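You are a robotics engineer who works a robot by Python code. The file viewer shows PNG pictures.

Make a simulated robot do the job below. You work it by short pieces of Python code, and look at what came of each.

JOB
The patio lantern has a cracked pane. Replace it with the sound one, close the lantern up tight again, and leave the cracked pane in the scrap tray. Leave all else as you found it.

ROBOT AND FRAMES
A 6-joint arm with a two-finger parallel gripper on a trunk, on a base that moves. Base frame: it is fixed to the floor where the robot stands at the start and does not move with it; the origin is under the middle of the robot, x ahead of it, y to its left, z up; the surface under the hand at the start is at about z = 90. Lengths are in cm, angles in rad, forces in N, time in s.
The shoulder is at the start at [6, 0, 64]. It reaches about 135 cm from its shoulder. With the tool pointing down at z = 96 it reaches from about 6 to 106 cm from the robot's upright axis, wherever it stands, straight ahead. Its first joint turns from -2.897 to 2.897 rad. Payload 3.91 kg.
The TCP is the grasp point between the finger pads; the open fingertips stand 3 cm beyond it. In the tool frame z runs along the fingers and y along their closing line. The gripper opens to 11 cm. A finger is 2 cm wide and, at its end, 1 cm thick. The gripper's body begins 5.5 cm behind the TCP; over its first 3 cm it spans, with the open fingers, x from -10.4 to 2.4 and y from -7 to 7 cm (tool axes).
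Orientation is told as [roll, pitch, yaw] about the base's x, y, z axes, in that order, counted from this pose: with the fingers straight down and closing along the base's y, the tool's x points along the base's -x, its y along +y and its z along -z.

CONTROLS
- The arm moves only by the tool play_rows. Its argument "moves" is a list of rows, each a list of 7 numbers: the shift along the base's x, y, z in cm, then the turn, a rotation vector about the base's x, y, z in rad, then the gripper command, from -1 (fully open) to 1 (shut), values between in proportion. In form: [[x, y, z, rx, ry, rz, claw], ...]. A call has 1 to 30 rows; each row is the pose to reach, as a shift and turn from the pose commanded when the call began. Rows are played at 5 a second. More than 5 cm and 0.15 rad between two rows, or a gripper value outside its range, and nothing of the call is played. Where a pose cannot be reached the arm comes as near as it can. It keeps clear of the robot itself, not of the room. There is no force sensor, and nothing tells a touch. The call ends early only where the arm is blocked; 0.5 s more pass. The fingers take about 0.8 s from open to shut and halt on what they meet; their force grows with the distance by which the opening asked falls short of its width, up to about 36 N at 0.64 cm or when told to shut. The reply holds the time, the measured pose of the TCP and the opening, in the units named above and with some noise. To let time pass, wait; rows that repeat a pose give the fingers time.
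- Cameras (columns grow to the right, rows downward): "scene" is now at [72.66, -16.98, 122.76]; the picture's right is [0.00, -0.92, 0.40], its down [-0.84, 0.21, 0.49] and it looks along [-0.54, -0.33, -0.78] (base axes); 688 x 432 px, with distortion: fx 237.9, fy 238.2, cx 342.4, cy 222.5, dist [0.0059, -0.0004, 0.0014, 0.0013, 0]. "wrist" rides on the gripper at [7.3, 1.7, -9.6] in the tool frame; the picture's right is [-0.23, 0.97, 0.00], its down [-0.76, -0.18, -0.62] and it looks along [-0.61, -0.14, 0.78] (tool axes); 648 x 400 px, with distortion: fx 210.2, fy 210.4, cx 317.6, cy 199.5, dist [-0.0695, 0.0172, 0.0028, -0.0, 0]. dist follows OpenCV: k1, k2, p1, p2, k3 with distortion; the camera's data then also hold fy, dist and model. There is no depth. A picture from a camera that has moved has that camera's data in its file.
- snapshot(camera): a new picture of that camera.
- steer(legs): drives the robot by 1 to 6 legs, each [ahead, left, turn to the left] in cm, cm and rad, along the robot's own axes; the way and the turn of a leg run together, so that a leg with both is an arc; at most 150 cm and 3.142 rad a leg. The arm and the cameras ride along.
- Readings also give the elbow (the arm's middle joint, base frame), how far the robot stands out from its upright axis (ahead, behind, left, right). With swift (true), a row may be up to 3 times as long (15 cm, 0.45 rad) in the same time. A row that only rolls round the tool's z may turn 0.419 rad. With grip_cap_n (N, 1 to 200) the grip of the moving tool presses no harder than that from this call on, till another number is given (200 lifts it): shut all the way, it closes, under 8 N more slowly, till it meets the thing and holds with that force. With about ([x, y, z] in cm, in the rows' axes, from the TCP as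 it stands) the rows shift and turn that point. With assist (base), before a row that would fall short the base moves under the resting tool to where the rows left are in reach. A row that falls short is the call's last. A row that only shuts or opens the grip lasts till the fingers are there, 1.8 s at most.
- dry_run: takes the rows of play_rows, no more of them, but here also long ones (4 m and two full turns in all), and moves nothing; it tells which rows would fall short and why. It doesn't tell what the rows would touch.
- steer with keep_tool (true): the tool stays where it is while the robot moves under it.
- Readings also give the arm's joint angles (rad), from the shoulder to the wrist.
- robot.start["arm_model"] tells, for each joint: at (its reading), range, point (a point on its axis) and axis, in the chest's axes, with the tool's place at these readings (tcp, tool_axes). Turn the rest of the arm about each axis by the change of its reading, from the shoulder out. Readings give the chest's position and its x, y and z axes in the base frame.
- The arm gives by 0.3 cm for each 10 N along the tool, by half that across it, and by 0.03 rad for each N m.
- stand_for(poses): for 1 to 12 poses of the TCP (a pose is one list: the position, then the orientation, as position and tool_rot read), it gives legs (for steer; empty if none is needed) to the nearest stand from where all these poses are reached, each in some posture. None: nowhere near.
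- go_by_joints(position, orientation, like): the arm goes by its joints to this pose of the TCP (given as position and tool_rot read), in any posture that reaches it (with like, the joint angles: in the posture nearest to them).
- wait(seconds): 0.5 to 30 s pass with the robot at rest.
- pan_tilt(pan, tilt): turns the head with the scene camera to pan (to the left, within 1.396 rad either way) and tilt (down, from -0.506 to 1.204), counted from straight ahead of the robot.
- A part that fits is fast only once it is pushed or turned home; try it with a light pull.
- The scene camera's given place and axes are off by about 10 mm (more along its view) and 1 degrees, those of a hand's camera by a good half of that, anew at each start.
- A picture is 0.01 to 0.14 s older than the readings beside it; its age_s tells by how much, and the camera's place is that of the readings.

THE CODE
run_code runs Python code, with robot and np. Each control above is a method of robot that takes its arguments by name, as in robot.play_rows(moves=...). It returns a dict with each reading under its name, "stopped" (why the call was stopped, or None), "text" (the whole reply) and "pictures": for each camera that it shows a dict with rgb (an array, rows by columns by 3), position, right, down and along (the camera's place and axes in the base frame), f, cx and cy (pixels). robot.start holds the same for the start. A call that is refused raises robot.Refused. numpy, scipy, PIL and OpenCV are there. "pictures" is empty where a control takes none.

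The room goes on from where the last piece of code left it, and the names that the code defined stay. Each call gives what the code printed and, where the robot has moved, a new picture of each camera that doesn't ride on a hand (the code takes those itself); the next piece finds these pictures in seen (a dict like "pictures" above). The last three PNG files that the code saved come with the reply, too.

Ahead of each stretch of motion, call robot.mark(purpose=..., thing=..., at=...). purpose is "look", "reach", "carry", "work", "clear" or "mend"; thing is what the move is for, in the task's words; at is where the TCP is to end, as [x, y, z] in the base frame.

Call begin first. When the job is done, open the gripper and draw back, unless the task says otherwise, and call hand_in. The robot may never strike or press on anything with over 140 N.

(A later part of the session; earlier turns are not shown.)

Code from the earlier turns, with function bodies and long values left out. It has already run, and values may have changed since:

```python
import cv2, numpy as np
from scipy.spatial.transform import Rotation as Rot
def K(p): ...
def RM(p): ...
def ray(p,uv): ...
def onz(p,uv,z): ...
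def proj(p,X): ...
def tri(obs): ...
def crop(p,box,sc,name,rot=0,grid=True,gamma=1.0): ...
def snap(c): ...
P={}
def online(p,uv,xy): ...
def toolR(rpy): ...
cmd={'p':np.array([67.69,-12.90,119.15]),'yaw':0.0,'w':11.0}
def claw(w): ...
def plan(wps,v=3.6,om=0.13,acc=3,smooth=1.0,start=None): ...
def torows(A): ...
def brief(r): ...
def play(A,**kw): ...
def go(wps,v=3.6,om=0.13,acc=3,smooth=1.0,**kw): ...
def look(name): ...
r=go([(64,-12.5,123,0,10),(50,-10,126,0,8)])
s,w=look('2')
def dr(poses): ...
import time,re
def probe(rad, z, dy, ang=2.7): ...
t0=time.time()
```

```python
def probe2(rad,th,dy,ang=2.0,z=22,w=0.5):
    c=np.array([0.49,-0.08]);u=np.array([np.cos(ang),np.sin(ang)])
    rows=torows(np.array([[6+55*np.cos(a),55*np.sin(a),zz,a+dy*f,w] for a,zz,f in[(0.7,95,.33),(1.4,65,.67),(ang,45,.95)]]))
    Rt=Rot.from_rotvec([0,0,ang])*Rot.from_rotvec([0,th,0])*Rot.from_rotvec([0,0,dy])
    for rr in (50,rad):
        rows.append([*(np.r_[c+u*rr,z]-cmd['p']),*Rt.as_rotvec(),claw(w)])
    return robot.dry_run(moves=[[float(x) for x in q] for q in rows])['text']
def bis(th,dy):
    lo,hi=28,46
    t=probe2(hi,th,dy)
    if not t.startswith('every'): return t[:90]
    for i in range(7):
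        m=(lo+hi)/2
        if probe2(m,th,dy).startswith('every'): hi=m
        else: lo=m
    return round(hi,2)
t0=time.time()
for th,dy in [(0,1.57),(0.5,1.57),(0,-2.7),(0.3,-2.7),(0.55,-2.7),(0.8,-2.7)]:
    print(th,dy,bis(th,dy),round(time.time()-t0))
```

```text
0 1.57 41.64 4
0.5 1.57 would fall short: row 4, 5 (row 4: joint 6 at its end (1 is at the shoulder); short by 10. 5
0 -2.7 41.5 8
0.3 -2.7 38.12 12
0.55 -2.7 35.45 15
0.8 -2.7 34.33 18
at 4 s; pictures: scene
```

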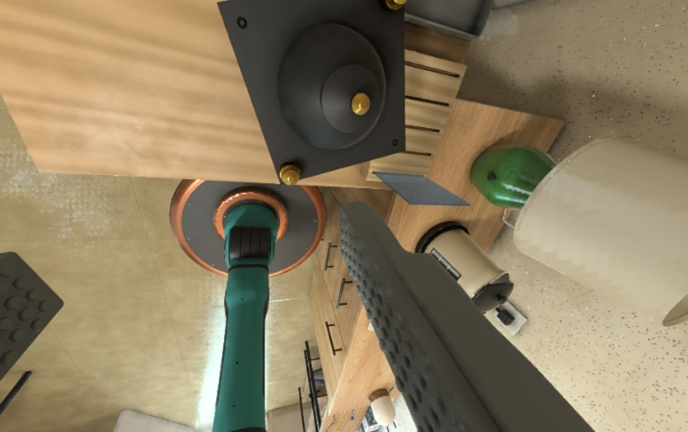

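```python
def bis(th,dy,lo=32,hi=40,n=8):
    t=probe2(hi,th,dy)
    if not t.startswith('every'): return t[:90]
    for i in range(n):
        m=(lo+hi)/2
        if probe2(m,th,dy).startswith('every'): hi=m
        else: lo=m
    return round(hi,2)
t0=time.time()
for th in (0.3,0.4,0.48,0.55,0.62,0.69,0.76,0.9,1.1):
    print(th,bis(th,-2.7),round(time.time()-t0))
```

```text
0.3 38.12 4
0.4 36.84 7
0.48 35.84 12
0.55 35.34 15
0.62 34.5 19
0.69 34.34 23
0.76 34.22 26
0.9 34.09 30
1.1 34.03 33
at 4 s; pictures: scene
```

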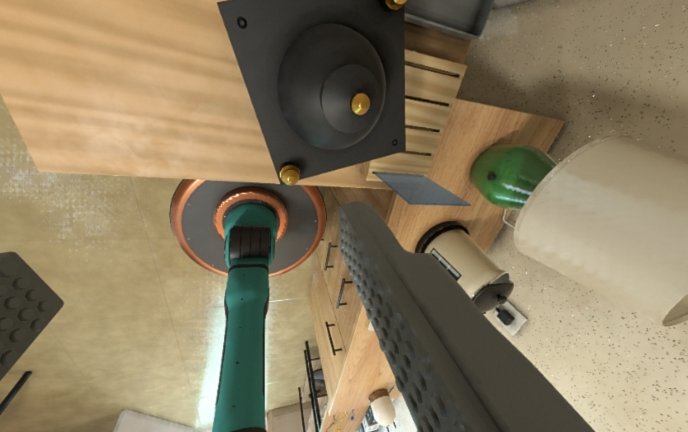

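```python
t0=time.time()
for dy in (-3.05,-2.9,2.85):
  for th in (0.55,0.65,0.75,0.9):
    print(dy,th,bis(th,dy,31.5,38,7),round(time.time()-t0))
```

```text
-3.05 0.55 34.85 3
-3.05 0.65 34.09 7
-3.05 0.75 33.12 10
-3.05 0.9 would fall short: row 4 (row 4: joint 6 at its end (1 is at the shoulder); short by 1.2 cm 11
-2.9 0.55 34.85 14
-2.9 0.65 34.04 17
-2.9 0.75 33.53 20
-2.9 0.9 33.53 24
2.85 0.55 would fall short: row 4, 5 (row 4: joint 6 at its end (1 is at the shoulder); short by 2.4 24
2.85 0.65 would fall short: row 4, 5 (row 4: joint 6 at its end (1 is at the shoulder); short by 2.6 25
2.85 0.75 would fall short: row 4, 5 (row 4: joint 6 at its end (1 is at the shoulder); short by 2.6 25
2.85 0.9 would fall short: row 4, 5 (row 4: joint 6 at its end (1 is at the shoulder); short by 2.6 26
at 4 s; pictures: scene
```

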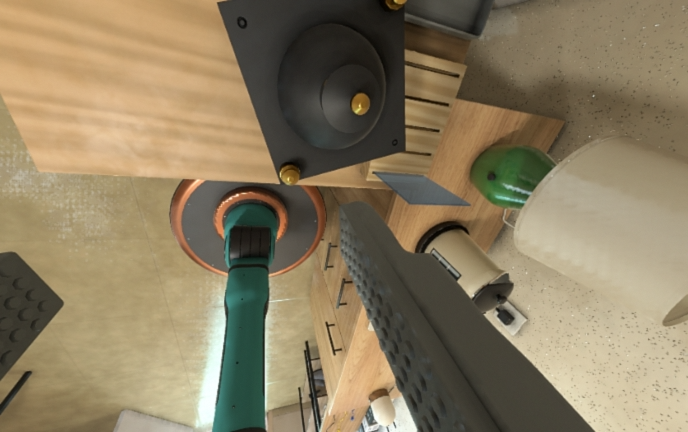

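```python
robot.mark(purpose='look',thing='roof nuts of the lantern',at=[50,-10,126])
r=robot.pan_tilt(pan=0.0,tilt=0.47);brief(r);print(r['stands out'])
s,w=look('3')
print({k:v for k,v in s.items() if k!='rgb'})
for th in (0.45,0.55,0.65,0.75):
    print(th,bis(th,-3.05,31.5,38,7))
```

```text
{'stopped': None, 'time': 5.2, 'position': [49.99, -9.92, 126.05], 'tool_rot': [0.002, 0.002, -0.001], 'gripper_width': 8.04, 'joint angles': [0.225, -0.159, 0.0, 1.372, 0.002, 1.929, -0.223], 'head pan, tilt': [0.0, 0.468]}
[61.2, 30.5, 30.5, 30.5]
{'position': array([ 55.98, -10.03, 128.58]), 'right': array([-0.   , -1.   , -0.002]), 'down': array([-0.892, -0.001,  0.453]), 'along': array([-0.453,  0.002, -0.891]), 'f': 237.9, 'cx': 342.4, 'cy': 222.5, 'fy': 238.2, 'dist': array([ 0.006, -0.   ,  0.001,  0.001,  0.   ]), 'model': 'radial', 'age_s': 0.021}
0.45 36.48
0.55 35.66
0.65 34.85
0.75 34.14
at 5 s; pictures: scene
```

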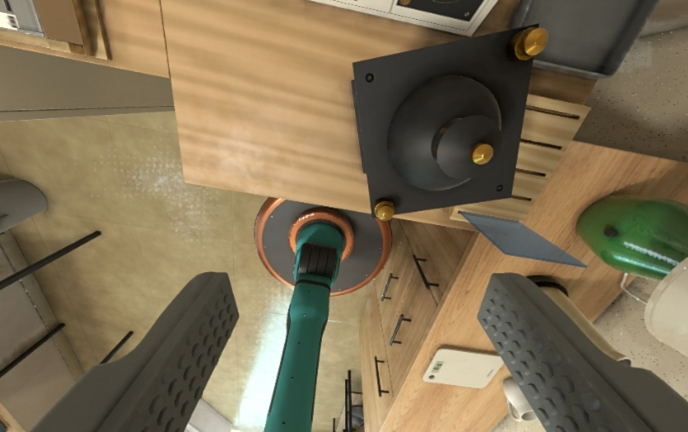

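```python
for yw in (-3.0,-2.8,-2.6,2.3,2.5,2.6):
    print(yw,dr([[47,-14.2,117,yw/2,5],[47,-14.2,110.4,yw,5]])[:110])
robot.mark(purpose='reach',thing='front roof nut of the lantern',at=[47,-14.2,110.5])
r=go([(47,-14.2,118,-2.5,5)],om=0.145)
s,w=look('4')
crop(s,(0,0,688,432),2,'a.png');crop(w,(0,0,648,400),2,'b.png')
```

```text
-3.0 every row is in reach
-2.8 every row is in reach
-2.6 every row is in reach
2.3 every row is in reach
2.5 every row is in reach
2.6 every row is in reach
{'stopped': None, 'time': 9.9, 'position': [46.76, -14.21, 118.07], 'tool_rot': [-0.003, 0.0, -2.503], 'gripper_width': 4.95, 'joint angles': [0.337, -0.237, 0.0, 1.597, 0.002, 1.782, 2.169], "joints allow a turn about the tool's z of": [0.698, -4.887], 'head pan, tilt': [0.0, 0.468]}
at 10 s; pictures: scene, a.png, b.png
```

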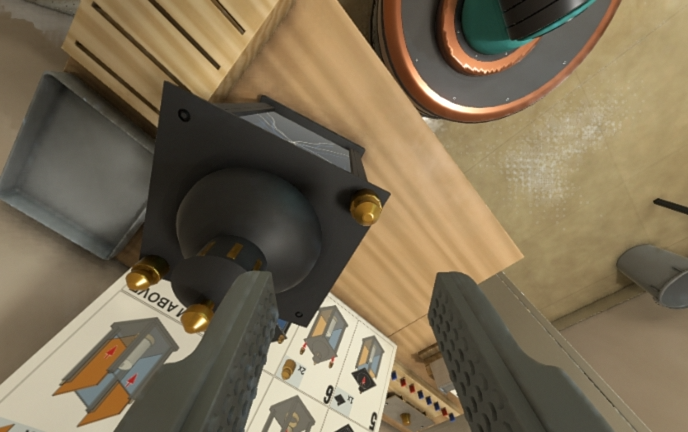

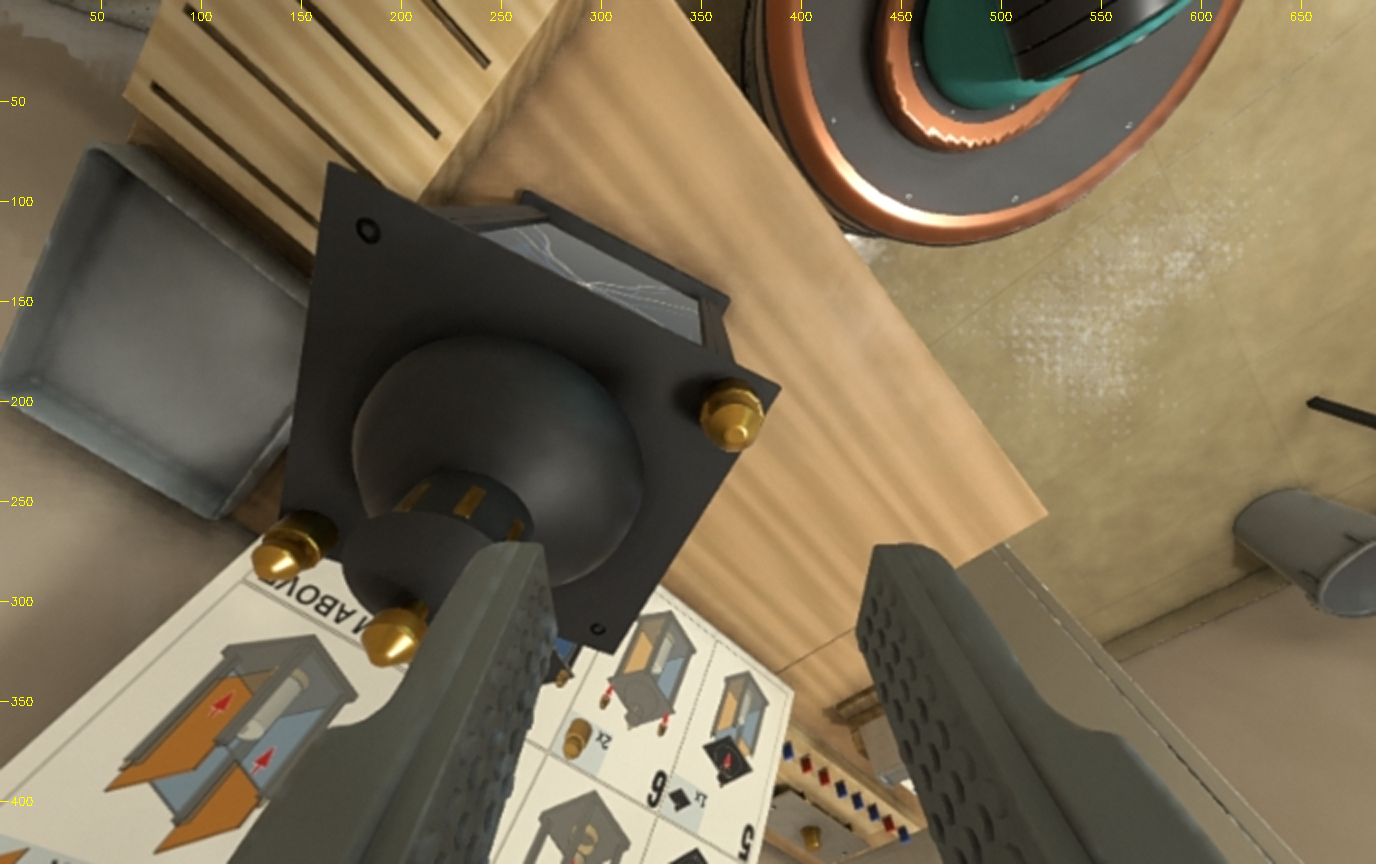

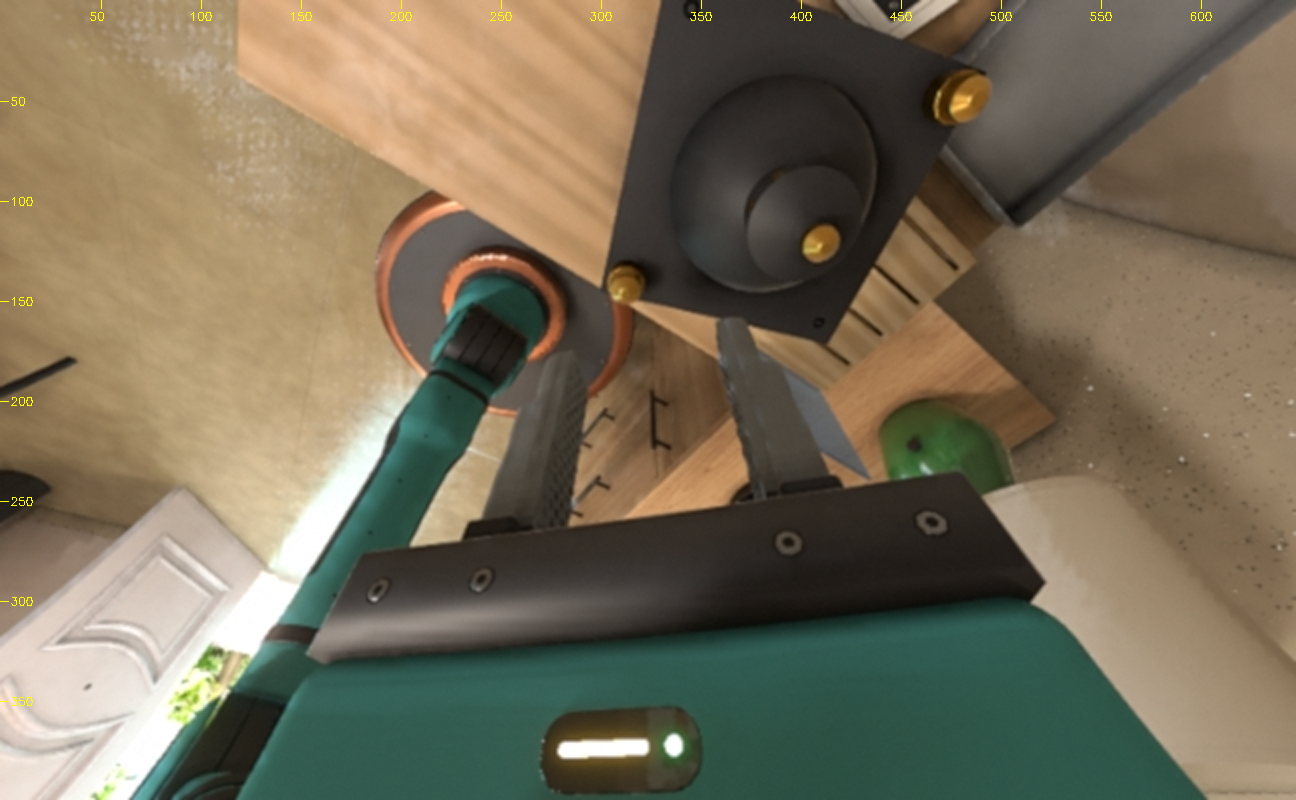

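```python
crop(P['s4'],(110,65,410,345),4,'a.png',gamma=.55)
crop(P['w4'],(290,0,520,200),6,'b.png',gamma=.55)
crop(P['s3'],(335,10,600,240),5,'c.png',gamma=.55)
```

```text
at 10 s; pictures: a.png, b.png, c.png
```

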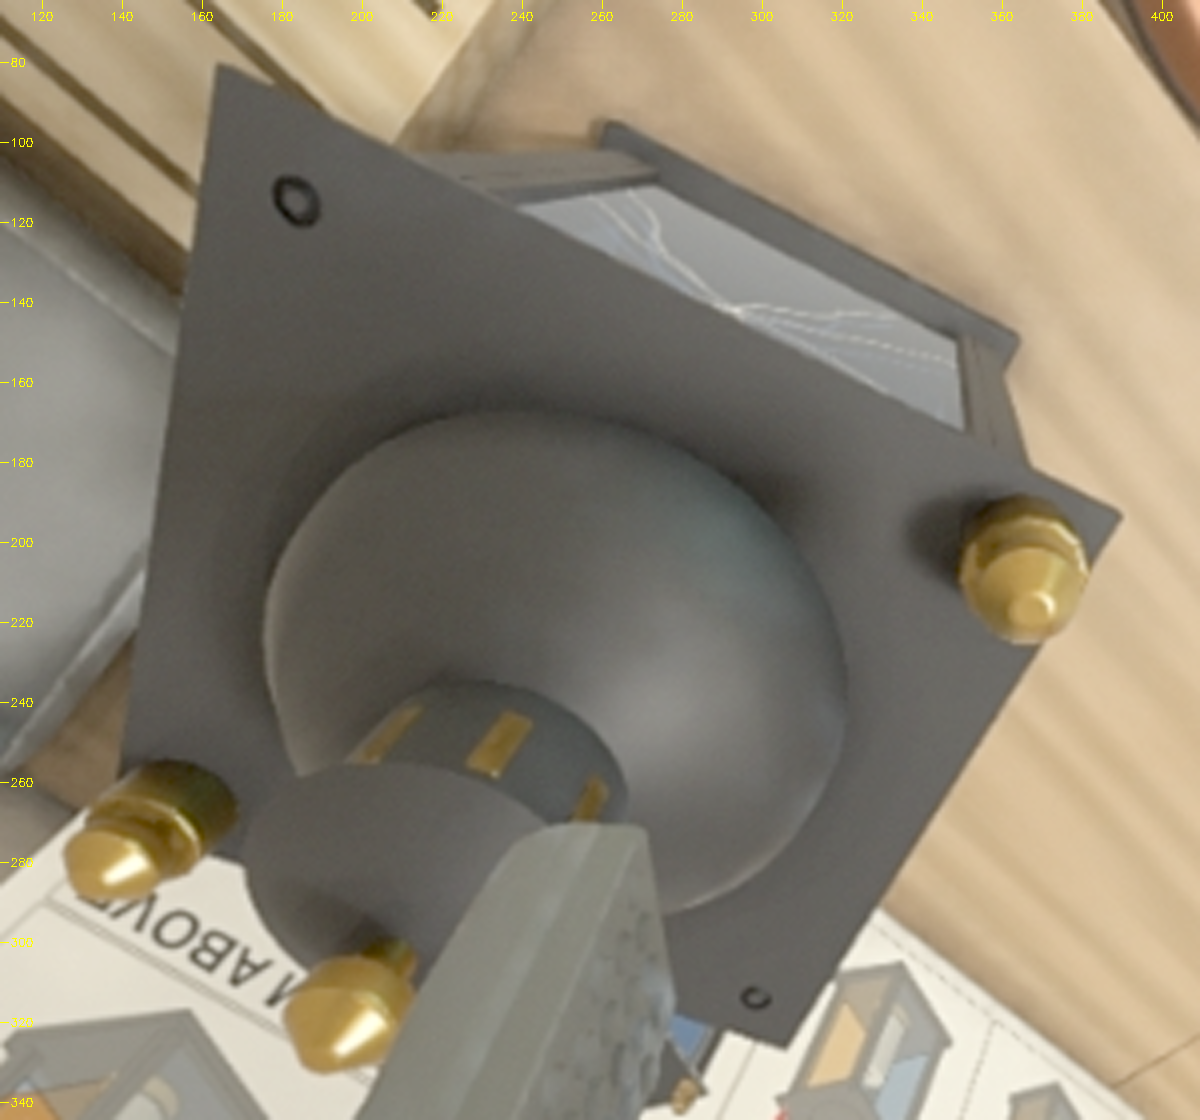

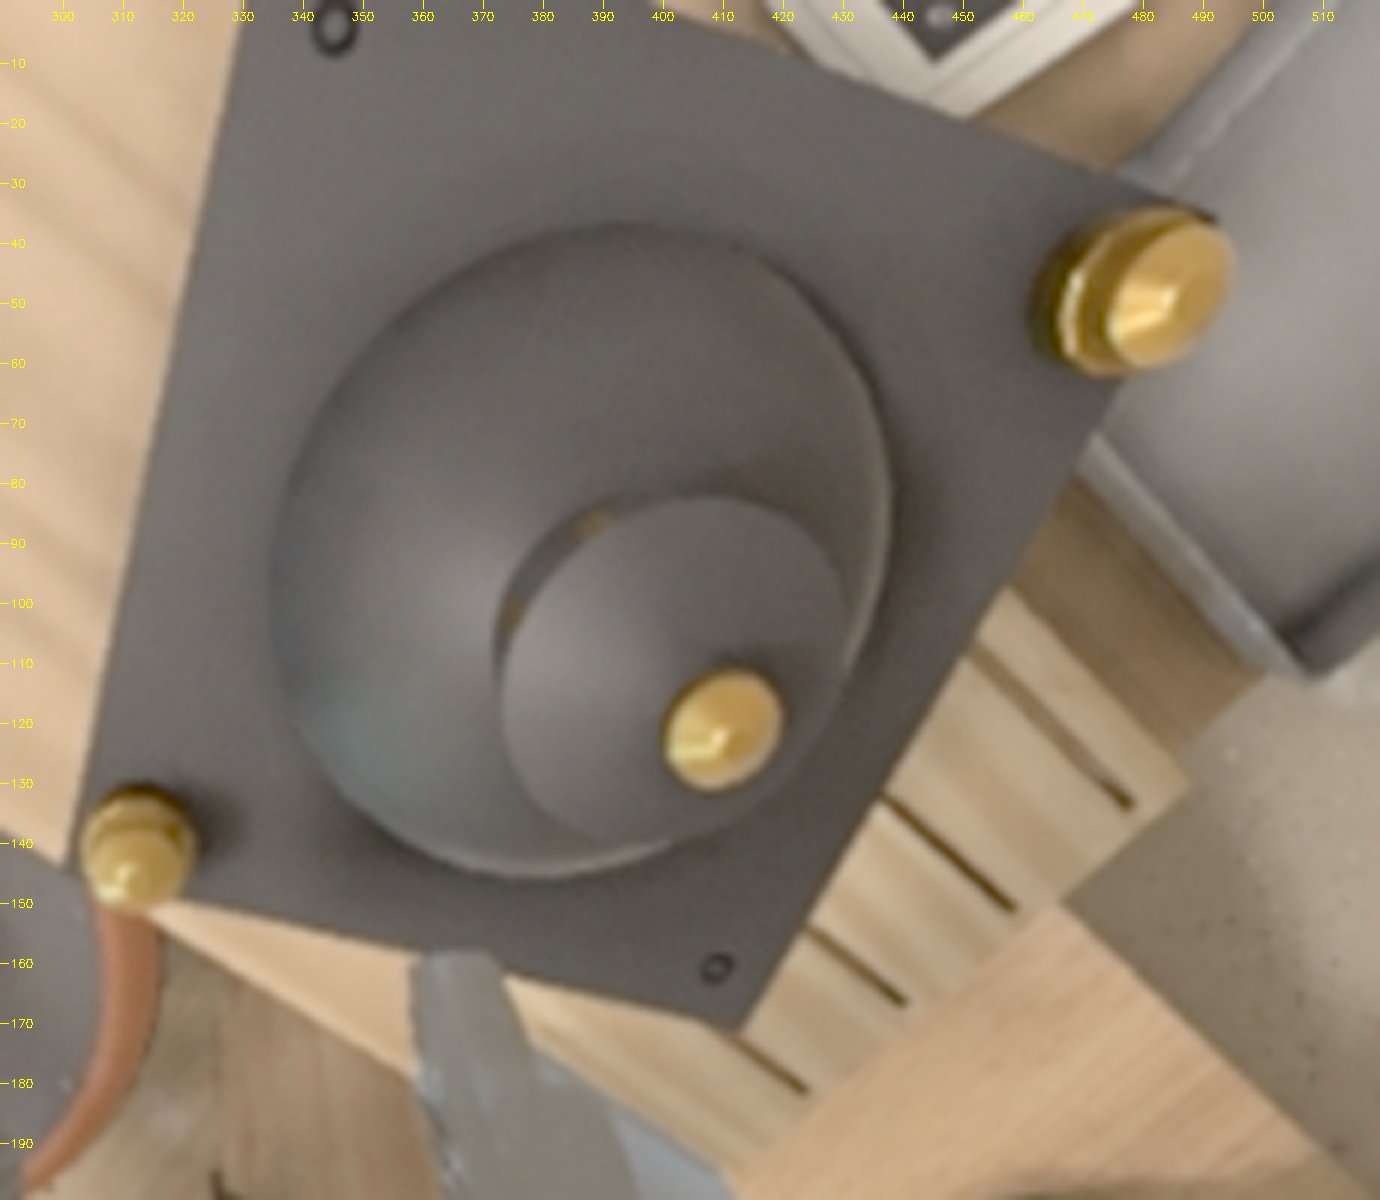

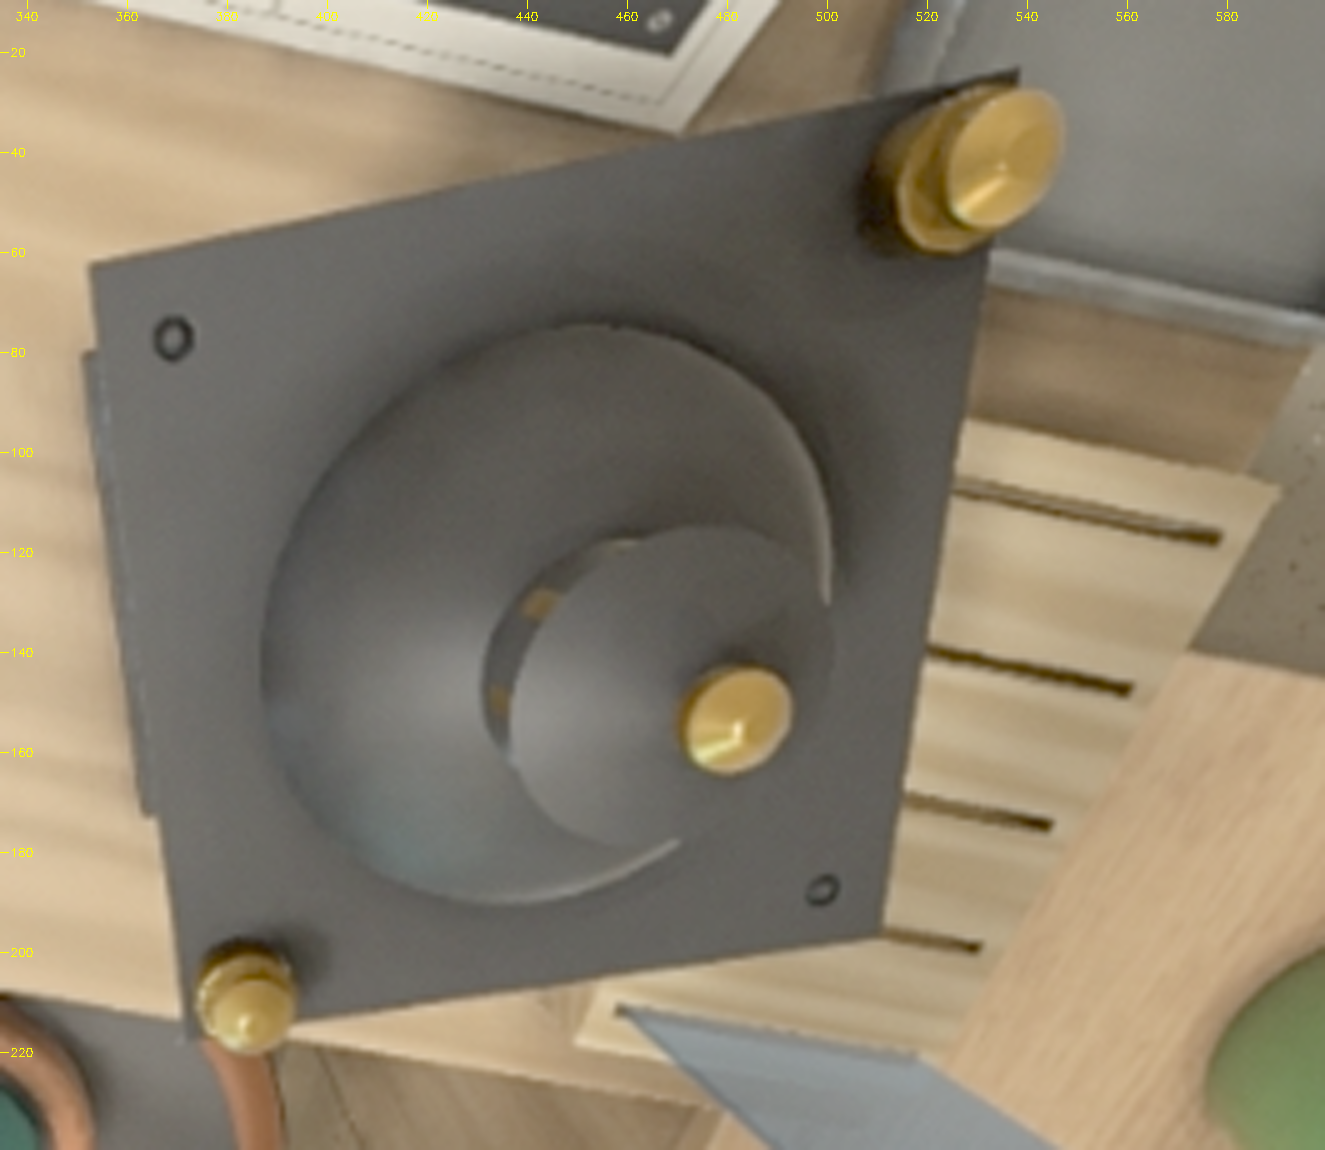

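```python
crop(P['s2'],(205,0,480,215),5,'a.png',gamma=.55)
crop(P['w2'],(135,35,345,190),6,'b.png',gamma=.55)
crop(P['w0'],(100,0,340,110),6,'c.png',gamma=.55)
```

```text
at 10 s; pictures: a.png, b.png, c.png
```

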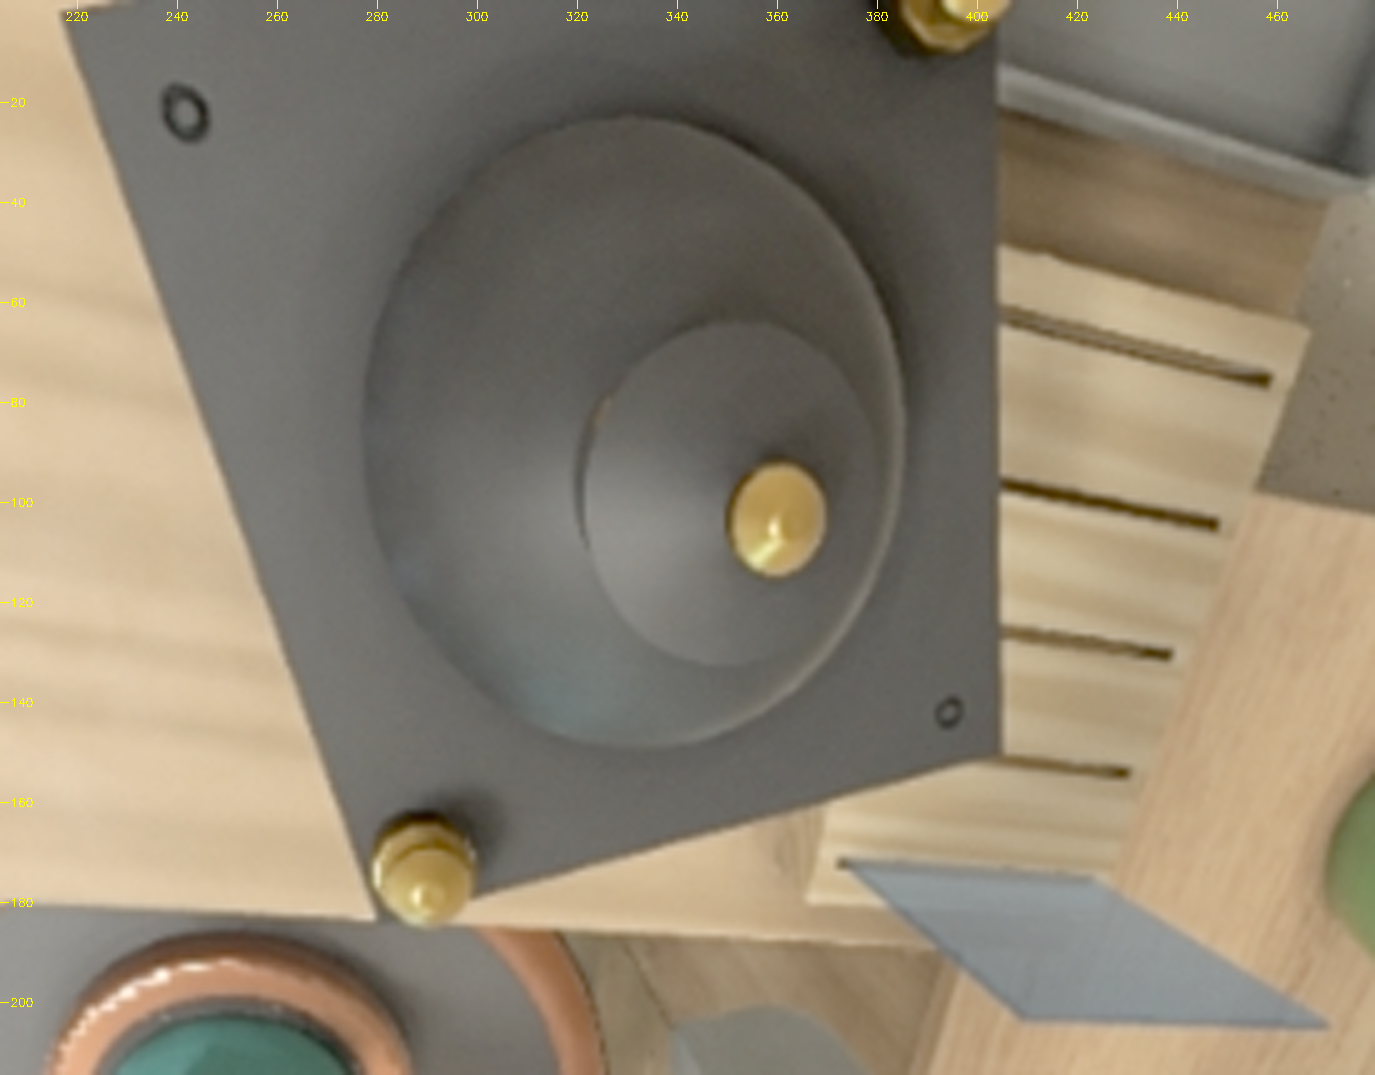

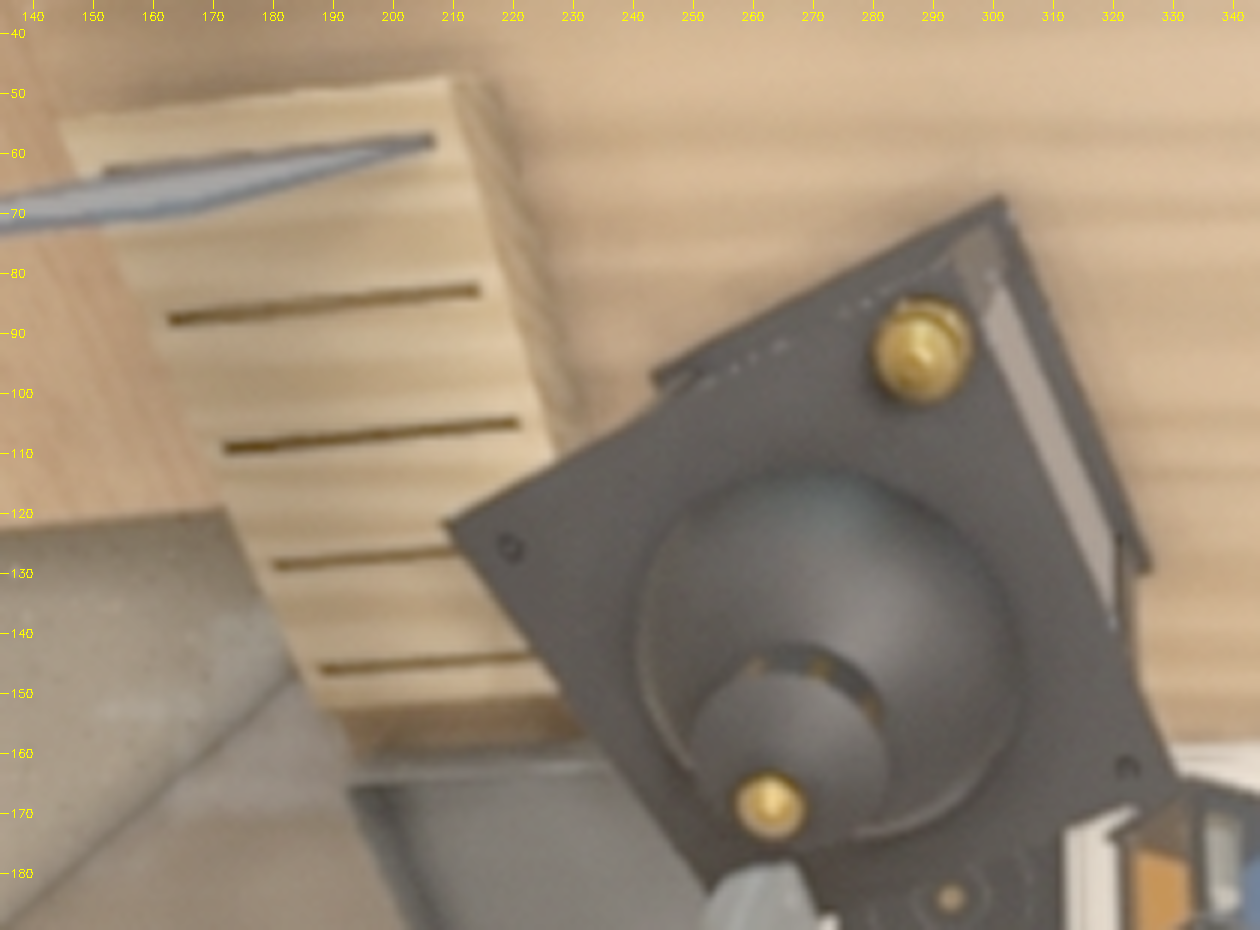

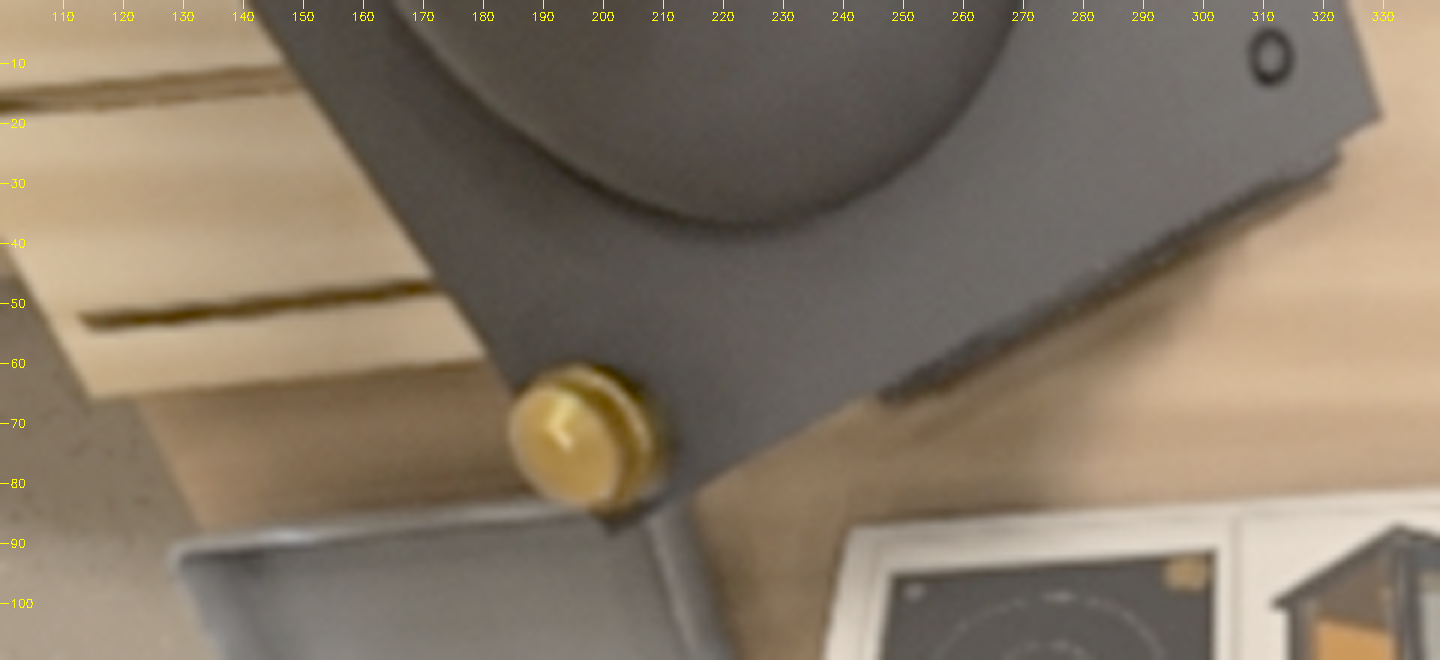

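```python
from scipy.optimize import least_squares
OBS={}
def add(view,x0,y0,sc,d,sig=0.5):
    for n,(X,Y) in d.items():
        OBS[(view,n)]=(x0+X/sc-.5,y0+Y/sc-.5,sig*(2 if 'tip' in n else 1))
add('s4',110,65,4,dict(pinR=(296,201),pinL=(756,998),cFR=(218,64),cFL=(1123,516),cRL=(786,1048),nFtip=(1031,608),bFR=(611,121),bFL=(1020,336)))
add('w4',290,0,6,dict(pinL=(334,27),pinR=(717,968),cFR=(737,1034),cRR=(1218,217),nFtip=(133,880),nRtip=(1174,300),ftip=(724,738),s5r=(1130,804),s4r=(1014,909),s3r=(905,1003),s2r=(806,1091),rRR=(1190,783)))
add('s3',335,10,5,dict(pinL=(173,339),pinR=(822,889),cRL=(89,265),cRR=(1019,67),cFR=(882,932),cFL=(186,1041),nFtip=(250,1018),nRtip=(1008,166),ftip=(740,728),s5r=(1220,538),s4r=(1132,689),s3r=(1052,825),s2r=(980,947),s1l=(617,1011),rRR=(1281,487),rFL=(577,1043),sheet=(680,133)))
add('s2',205,0,5,dict(pinL=(185,113),pinR=(949,712),cRL=(60,10),cFR=(1002,754),cFL=(378,918),nFtip=(427,892),ftip=(779,524),s5r=(1270,379),s4r=(1218,524),s3r=(1171,654),s2r=(1129,772),s1l=(839,863),rRR=(1310,328),rFL=(807,901),pTR=(1329,1027)))
add('w2',135,35,6,dict(pinR=(511,548),pinL=(1127,767),cFR=(442,523),nFtip=(921,357),ftip=(769,803),s1l=(434,141),s2r=(168,320),s3r=(224,449),s4r=(273,566),s5r=(320,670),bFR=(651,376),bFL=(1003,196),rFL=(452,76)))
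add('w0',100,0,6,dict(pinL=(1271,57),cRL=(1382,118),cRR=(610,535),nRtip=(560,436),s5r=(82,321),rRR=(90,399),sheet=(850,529)))
add('s1',220,160,4,dict(pinL=(117,487),pinR=(645,616),cRL=(37,464),cFR=(683,623),s5r=(895,170),rRR=(920,138)))
add('s0',170,160,4,dict(pinL=(153,543),pinR=(729,617),cRL=(59,525),s5r=(950,162),s4r=(925,243),rRR=(972,128)))
add('s2',0,0,2,dict(board=(76,342)),.8);add('s4',0,0,2,dict(board=(1048,514)),.8);add('w4',0,0,2,dict(board=(238,73)),.8);add('w2',0,0,2,dict(board=(943,22),pTR=(191,155)),.8);add('s1',0,0,2,dict(board=(123,613),sheet=(704,295)),.8)
add('s3',0,0,1,dict(board=(184,183),pTR=(587,266)),1);add('s0',0,0,2,dict(sheet=(627,302)),.8)
CAL={'s':np.zeros(6),'w':np.zeros(6)}
def corr(p,c,h=None):
    R=RM(p).T;q=dict(p);pos=np.array(p['position'])+R@c[3:];R=R@Rot.from_rotvec(c[:3]).as_matrix()
    if h is not None: pos=pos+h[3:];R=Rot.from_rotvec(h[:3]).as_matrix()@R
    q['position']=pos;q['right'],q['down'],q['along']=R.T;return q
def C(v): return corr(P[v],CAL[v[0]])
def fproj(p,X):
    c=(np.atleast_2d(X)-p['position'])@RM(p).T;x=c[:,0]/c[:,2];y=c[:,1]/c[:,2];k1,k2,p1,p2,k3=p['dist'];r2=x*x+y*y;g=1+k1*r2+k2*r2*r2
    return np.c_[p['cx']+p['f']*(x*g+2*p1*x*y+p2*(r2+2*x*x)),p['cy']+p['fy']*(y*g+p1*(r2+2*y*y)+2*p2*x*y)]
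def bundle(extra=None,hs=(0.002,0.06),verbose=True):
    names=sorted({n for v,n in OBS});names=[n for n in names if sum(1 for v,m in OBS if m==n)>1]
    views=sorted({v for v,n in OBS});hp=sorted({v[1:] for v in views})
    X0=np.array([tri([(C(v),OBS[v,m][:2]) for v,m in OBS if m==n])[0] for n in names])
    byv={v:[(names.index(n),*OBS[vv,n]) for vv,n in OBS if vv==v and n in names] for v in views};byv={v:np.array(a) for v,a in byv.items() if a}
    def un(x): return {'s':x[:6],'w':x[6:12]},x[12:12+6*len(hp)].reshape(-1,6),x[12+6*len(hp):].reshape(-1,3)
    def f(x,det=False):
        c,H,X=un(x);res=[];D={}
        for v,a in byv.items():
            q=corr(P[v],c[v[0]],H[hp.index(v[1:])]);e=fproj(q,X[a[:,0].astype(int)])-a[:,1:3];res.append((e/a[:,3:]).ravel());D[v]=(e,a)
        res+=[c['s']/np.r_[[.02]*3,[1.]*3],c['w']/np.r_[[.012]*3,[.6]*3],(H/np.r_[[hs[0]]*3,[hs[1]]*3]).ravel()]
        if extra: res.append(extra(c,dict(zip(names,X))))
        return D if det else np.concatenate(res)
    so=least_squares(f,np.r_[CAL['s'],CAL['w'],np.zeros(6*len(hp)),X0.ravel()],loss='soft_l1',f_scale=2)
    c,H,X=un(so.x);CAL.update(c);sd=np.sqrt(np.diag(np.linalg.inv(so.jac.T@so.jac)))
    if verbose:
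        print(c,'sd',sd[:12]);print(dict(zip(hp,H)))
        for v,(e,a) in f(so.x,True).items(): print(v,'rms',np.sqrt((e**2).mean()).round(2),[(names[int(i)],ee.round(1).tolist()) for i,ee in zip(a[:,0],e) if np.abs(ee).max()>1.2])
        for n,xx,s_ in zip(names,X,sd[12+6*len(hp):].reshape(-1,3)): print(n,xx.round(2),s_.round(2))
    return dict(zip(names,X))
PT=bundle()
crop(P['s4'],(200,255,520,432),4,'a.png',gamma=.6)
crop(P['w4'],(230,140,430,275),6,'b.png',gamma=.6)
```

```text
{'s': array([-0.005, -0.006, -0.001, -0.316,  0.687, -0.642]), 'w': array([-0.002, -0.006, -0.001, -0.318, -0.06 , -1.361])} sd [0.002 0.002 0.003 0.058 0.104 0.117 0.002 0.002 0.003 0.053 0.098 0.103]
{'0': array([-0.001,  0.001,  0.001, -0.035, -0.057, -0.021]), '1': array([-0.   ,  0.   ,  0.   ,  0.017, -0.006,  0.001]), '2': array([-0.   ,  0.001,  0.   , -0.007, -0.022,  0.005]), '3': array([ 0.001, -0.   , -0.001,  0.02 ,  0.116,  0.011]), '4': array([-0.001,  0.001,  0.001,  0.004, -0.003,  0.004])}
s0 rms 0.25 []
s1 rms 0.24 []
s2 rms 0.19 []
s3 rms 0.36 []
s4 rms 0.22 []
w0 rms 0.31 []
w2 rms 0.29 []
w4 rms 0.36 []
bFL [ 45.21 -12.59  90.85] [0.09 0.09 0.52]
bFR [ 47.42 -25.54  91.34] [0.17 0.29 0.99]
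board [43.23 18.09 90.05] [0.13 0.2  0.31]
cFL [ 44.91 -12.39 107.3 ] [0.06 0.06 0.19]
cFR [ 47.19 -25.78 107.38] [0.06 0.08 0.17]
cRL [ 58.28 -10.16 107.31] [0.05 0.05 0.17]
cRR [ 60.52 -23.41 107.54] [0.09 0.18 0.3 ]
ftip [ 52.67 -17.99 114.53] [0.06 0.11 0.25]
nFtip [ 46.3  -13.32 109.44] [0.06 0.06 0.19]
nRtip [ 59.05 -22.29 109.68] [0.09 0.24 0.4 ]
pTR [ 38.08 -38.13 106.33] [0.15 0.23 0.25]
pinL [ 57.28 -11.5  107.4 ] [0.05 0.05 0.17]
pinR [ 48.15 -24.39 107.43] [0.06 0.08 0.17]
rFL [ 38.18 -26.92  93.84] [0.14 0.17 0.35]
rRR [ 54.75 -42.1   93.87] [0.11 0.2  0.25]
s1l [ 39.5  -27.96  94.08] [0.13 0.17 0.34]
s2r [ 41.58 -39.03  93.75] [0.14 0.25 0.34]
s3r [ 45.55 -39.74  93.76] [0.12 0.27 0.36]
s4r [ 49.53 -40.28  94.03] [0.11 0.2  0.27]
s5r [ 53.46 -41.01  93.98] [0.11 0.18 0.25]
sheet [ 62.92 -25.7   91.01] [0.09 0.13 0.31]
at 10 s; pictures: a.png, b.png
```

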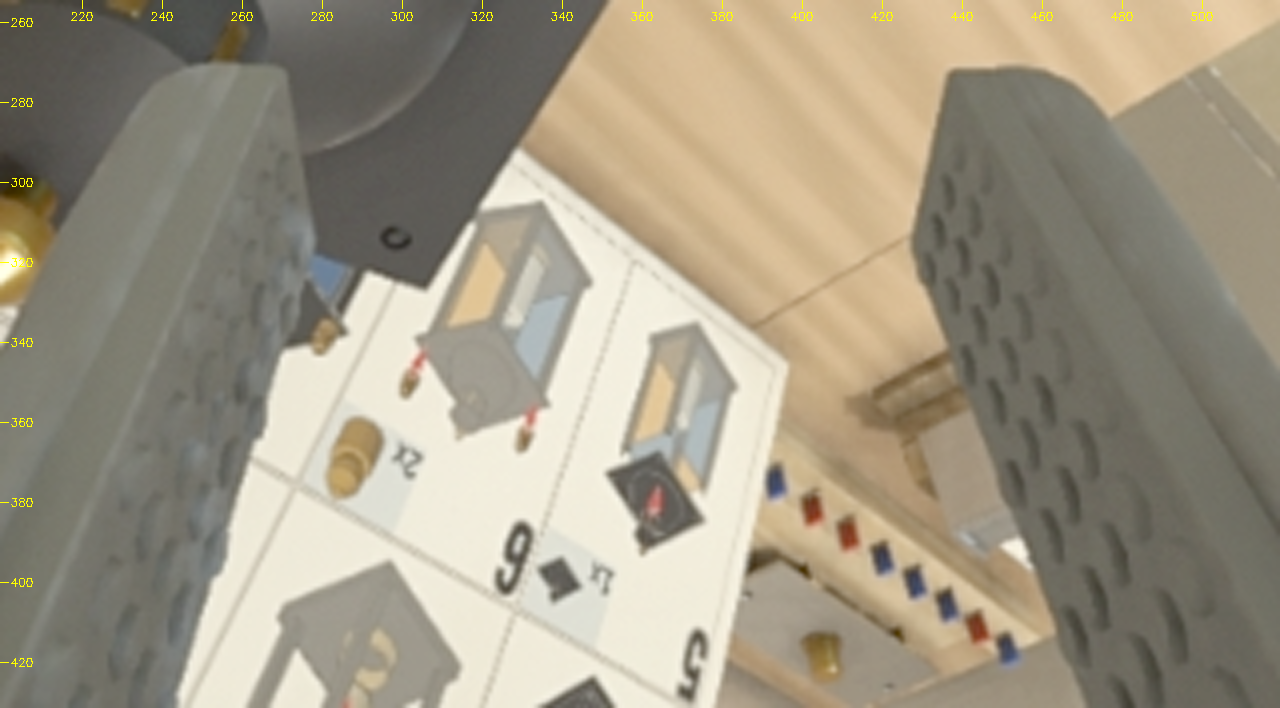

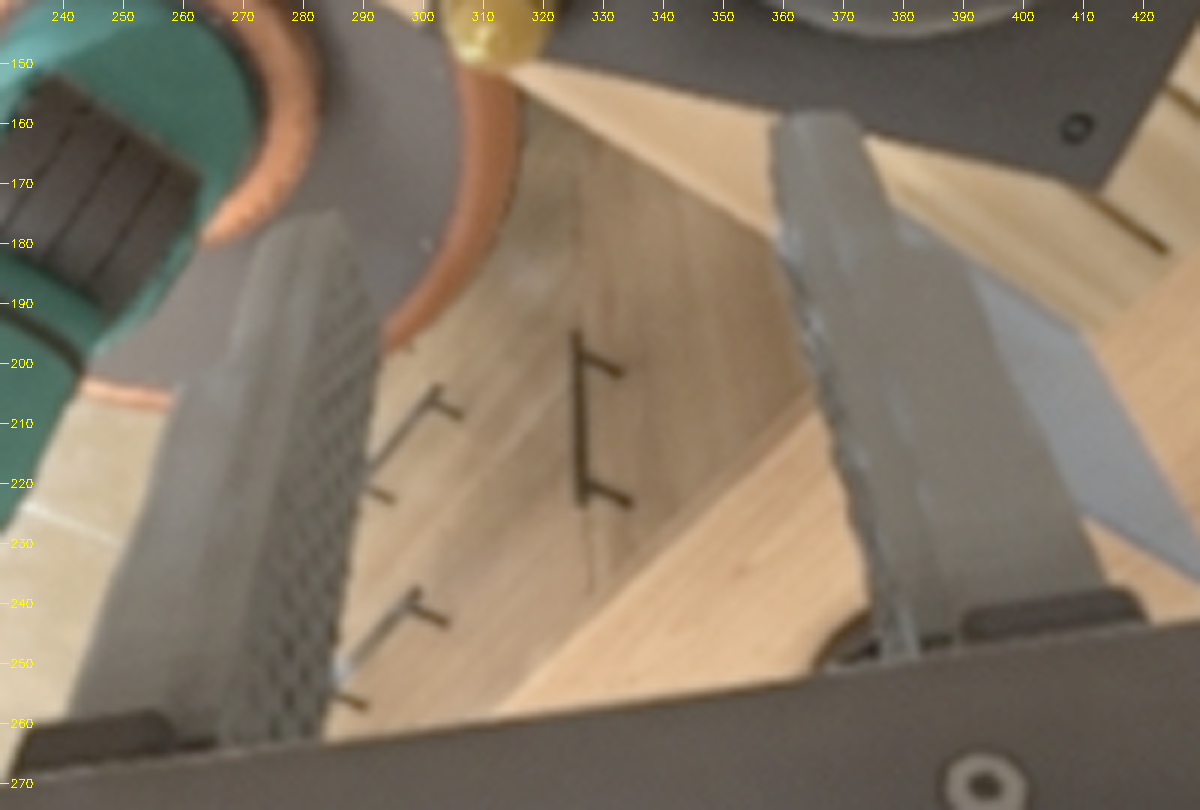

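```python
# tool pose of a view from the nominal wrist camera pose
w=P['w0'];Rt=toolR([0.0,0.002,-0.001]);pt=np.array([67.68,-12.92,119.15])
WR=Rt.T@RM(w).T;WP=Rt.T@(w['position']-pt)
acc=[(WR,WP)]
for v,pt,rp in[('w2',[49.99,-9.92,126.05],[0.002,0.002,-0.001]),('w4',[46.76,-14.21,118.07],[-0.003,0,-2.503]),('w1',[67.7,-12.88,119.12],[.002,.002,-.001])]:
    Rt=toolR(rp);acc.append((Rt.T@RM(P[v]).T,Rt.T@(P[v]['position']-np.array(pt))));print(acc[-1][1])
WR=Rot.from_matrix([a for a,b in acc]).mean().as_matrix();WP=np.mean([b for a,b in acc],0)
def toolpose(n):
    w=P['w'+n];Rt=Rot.from_matrix(RM(w).T).as_matrix()@WR.T;return w['position']-Rt@WP,Rt
def t2b(n,X): p,R=toolpose(n);return np.atleast_2d(X)@R.T+p
def b2t(n,X): p,R=toolpose(n);return (np.atleast_2d(X)-p)@R
hw=4.95/2
F=np.array([[-1,hw,3],[1,hw,3],[-1,-hw,3],[1,-hw,3]])
print(fproj(C('s4'),t2b('4',F)));print(fproj(C('w4'),t2b('4',F)))
def onplane_t(v,uv,ax,val):
    o,d=ray(C(v),uv);p,R=toolpose(v[1:]);o=R.T@(o-p);d=R.T@d;return o+d*(val-o[ax])/d[ax]
for uv,y in[((270.8,271.5),hw),((278,318.3),hw),((436.3,272.3),-hw),((427.8,317.5),-hw)]: print(onplane_t('s4',uv,1,y),onplane_t('s4',uv,2,3))
for uv in [(285,174.5),(291,186),(359,158.5),(358,172)]: print(onplane_t('w4',uv,2,3))
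```

```text
[ 7.341  1.582 -9.622]
[ 7.445  1.737 -9.485]
[ 7.231  1.762 -9.572]
[[280.523 260.152]
 [286.948 304.293]
 [429.458 260.71 ]
 [420.62  305.042]]
[[357.238 178.708]
 [353.9   155.722]
 [295.539 190.473]
 [287.708 169.395]]
[-1.337  2.475  1.989] [-0.524  2.866  3.   ]
[0.487 2.475 1.917] [1.735 2.9   3.   ]
[-1.034 -2.475  2.361] [-0.519 -2.785  3.   ]
[ 0.798 -2.475  2.258] [ 1.643 -2.841  3.   ]
[ 0.623 -2.816  3.   ]
[-0.498 -2.697  3.   ]
[0.699 2.804 3.   ]
[-0.414  2.601  3.   ]
at 10 s; pictures: none, as the robot has not moved
```

```python
crop(P['s3'],(180,255,540,340),4,'a.png',gamma=.6)
crop(P['w0'],(220,135,440,210),6,'b.png',gamma=.7)
crop(P['w2'],(220,135,440,210),6,'c.png',gamma=.7)
```

```text
at 10 s; pictures: a.png, b.png, c.png
```

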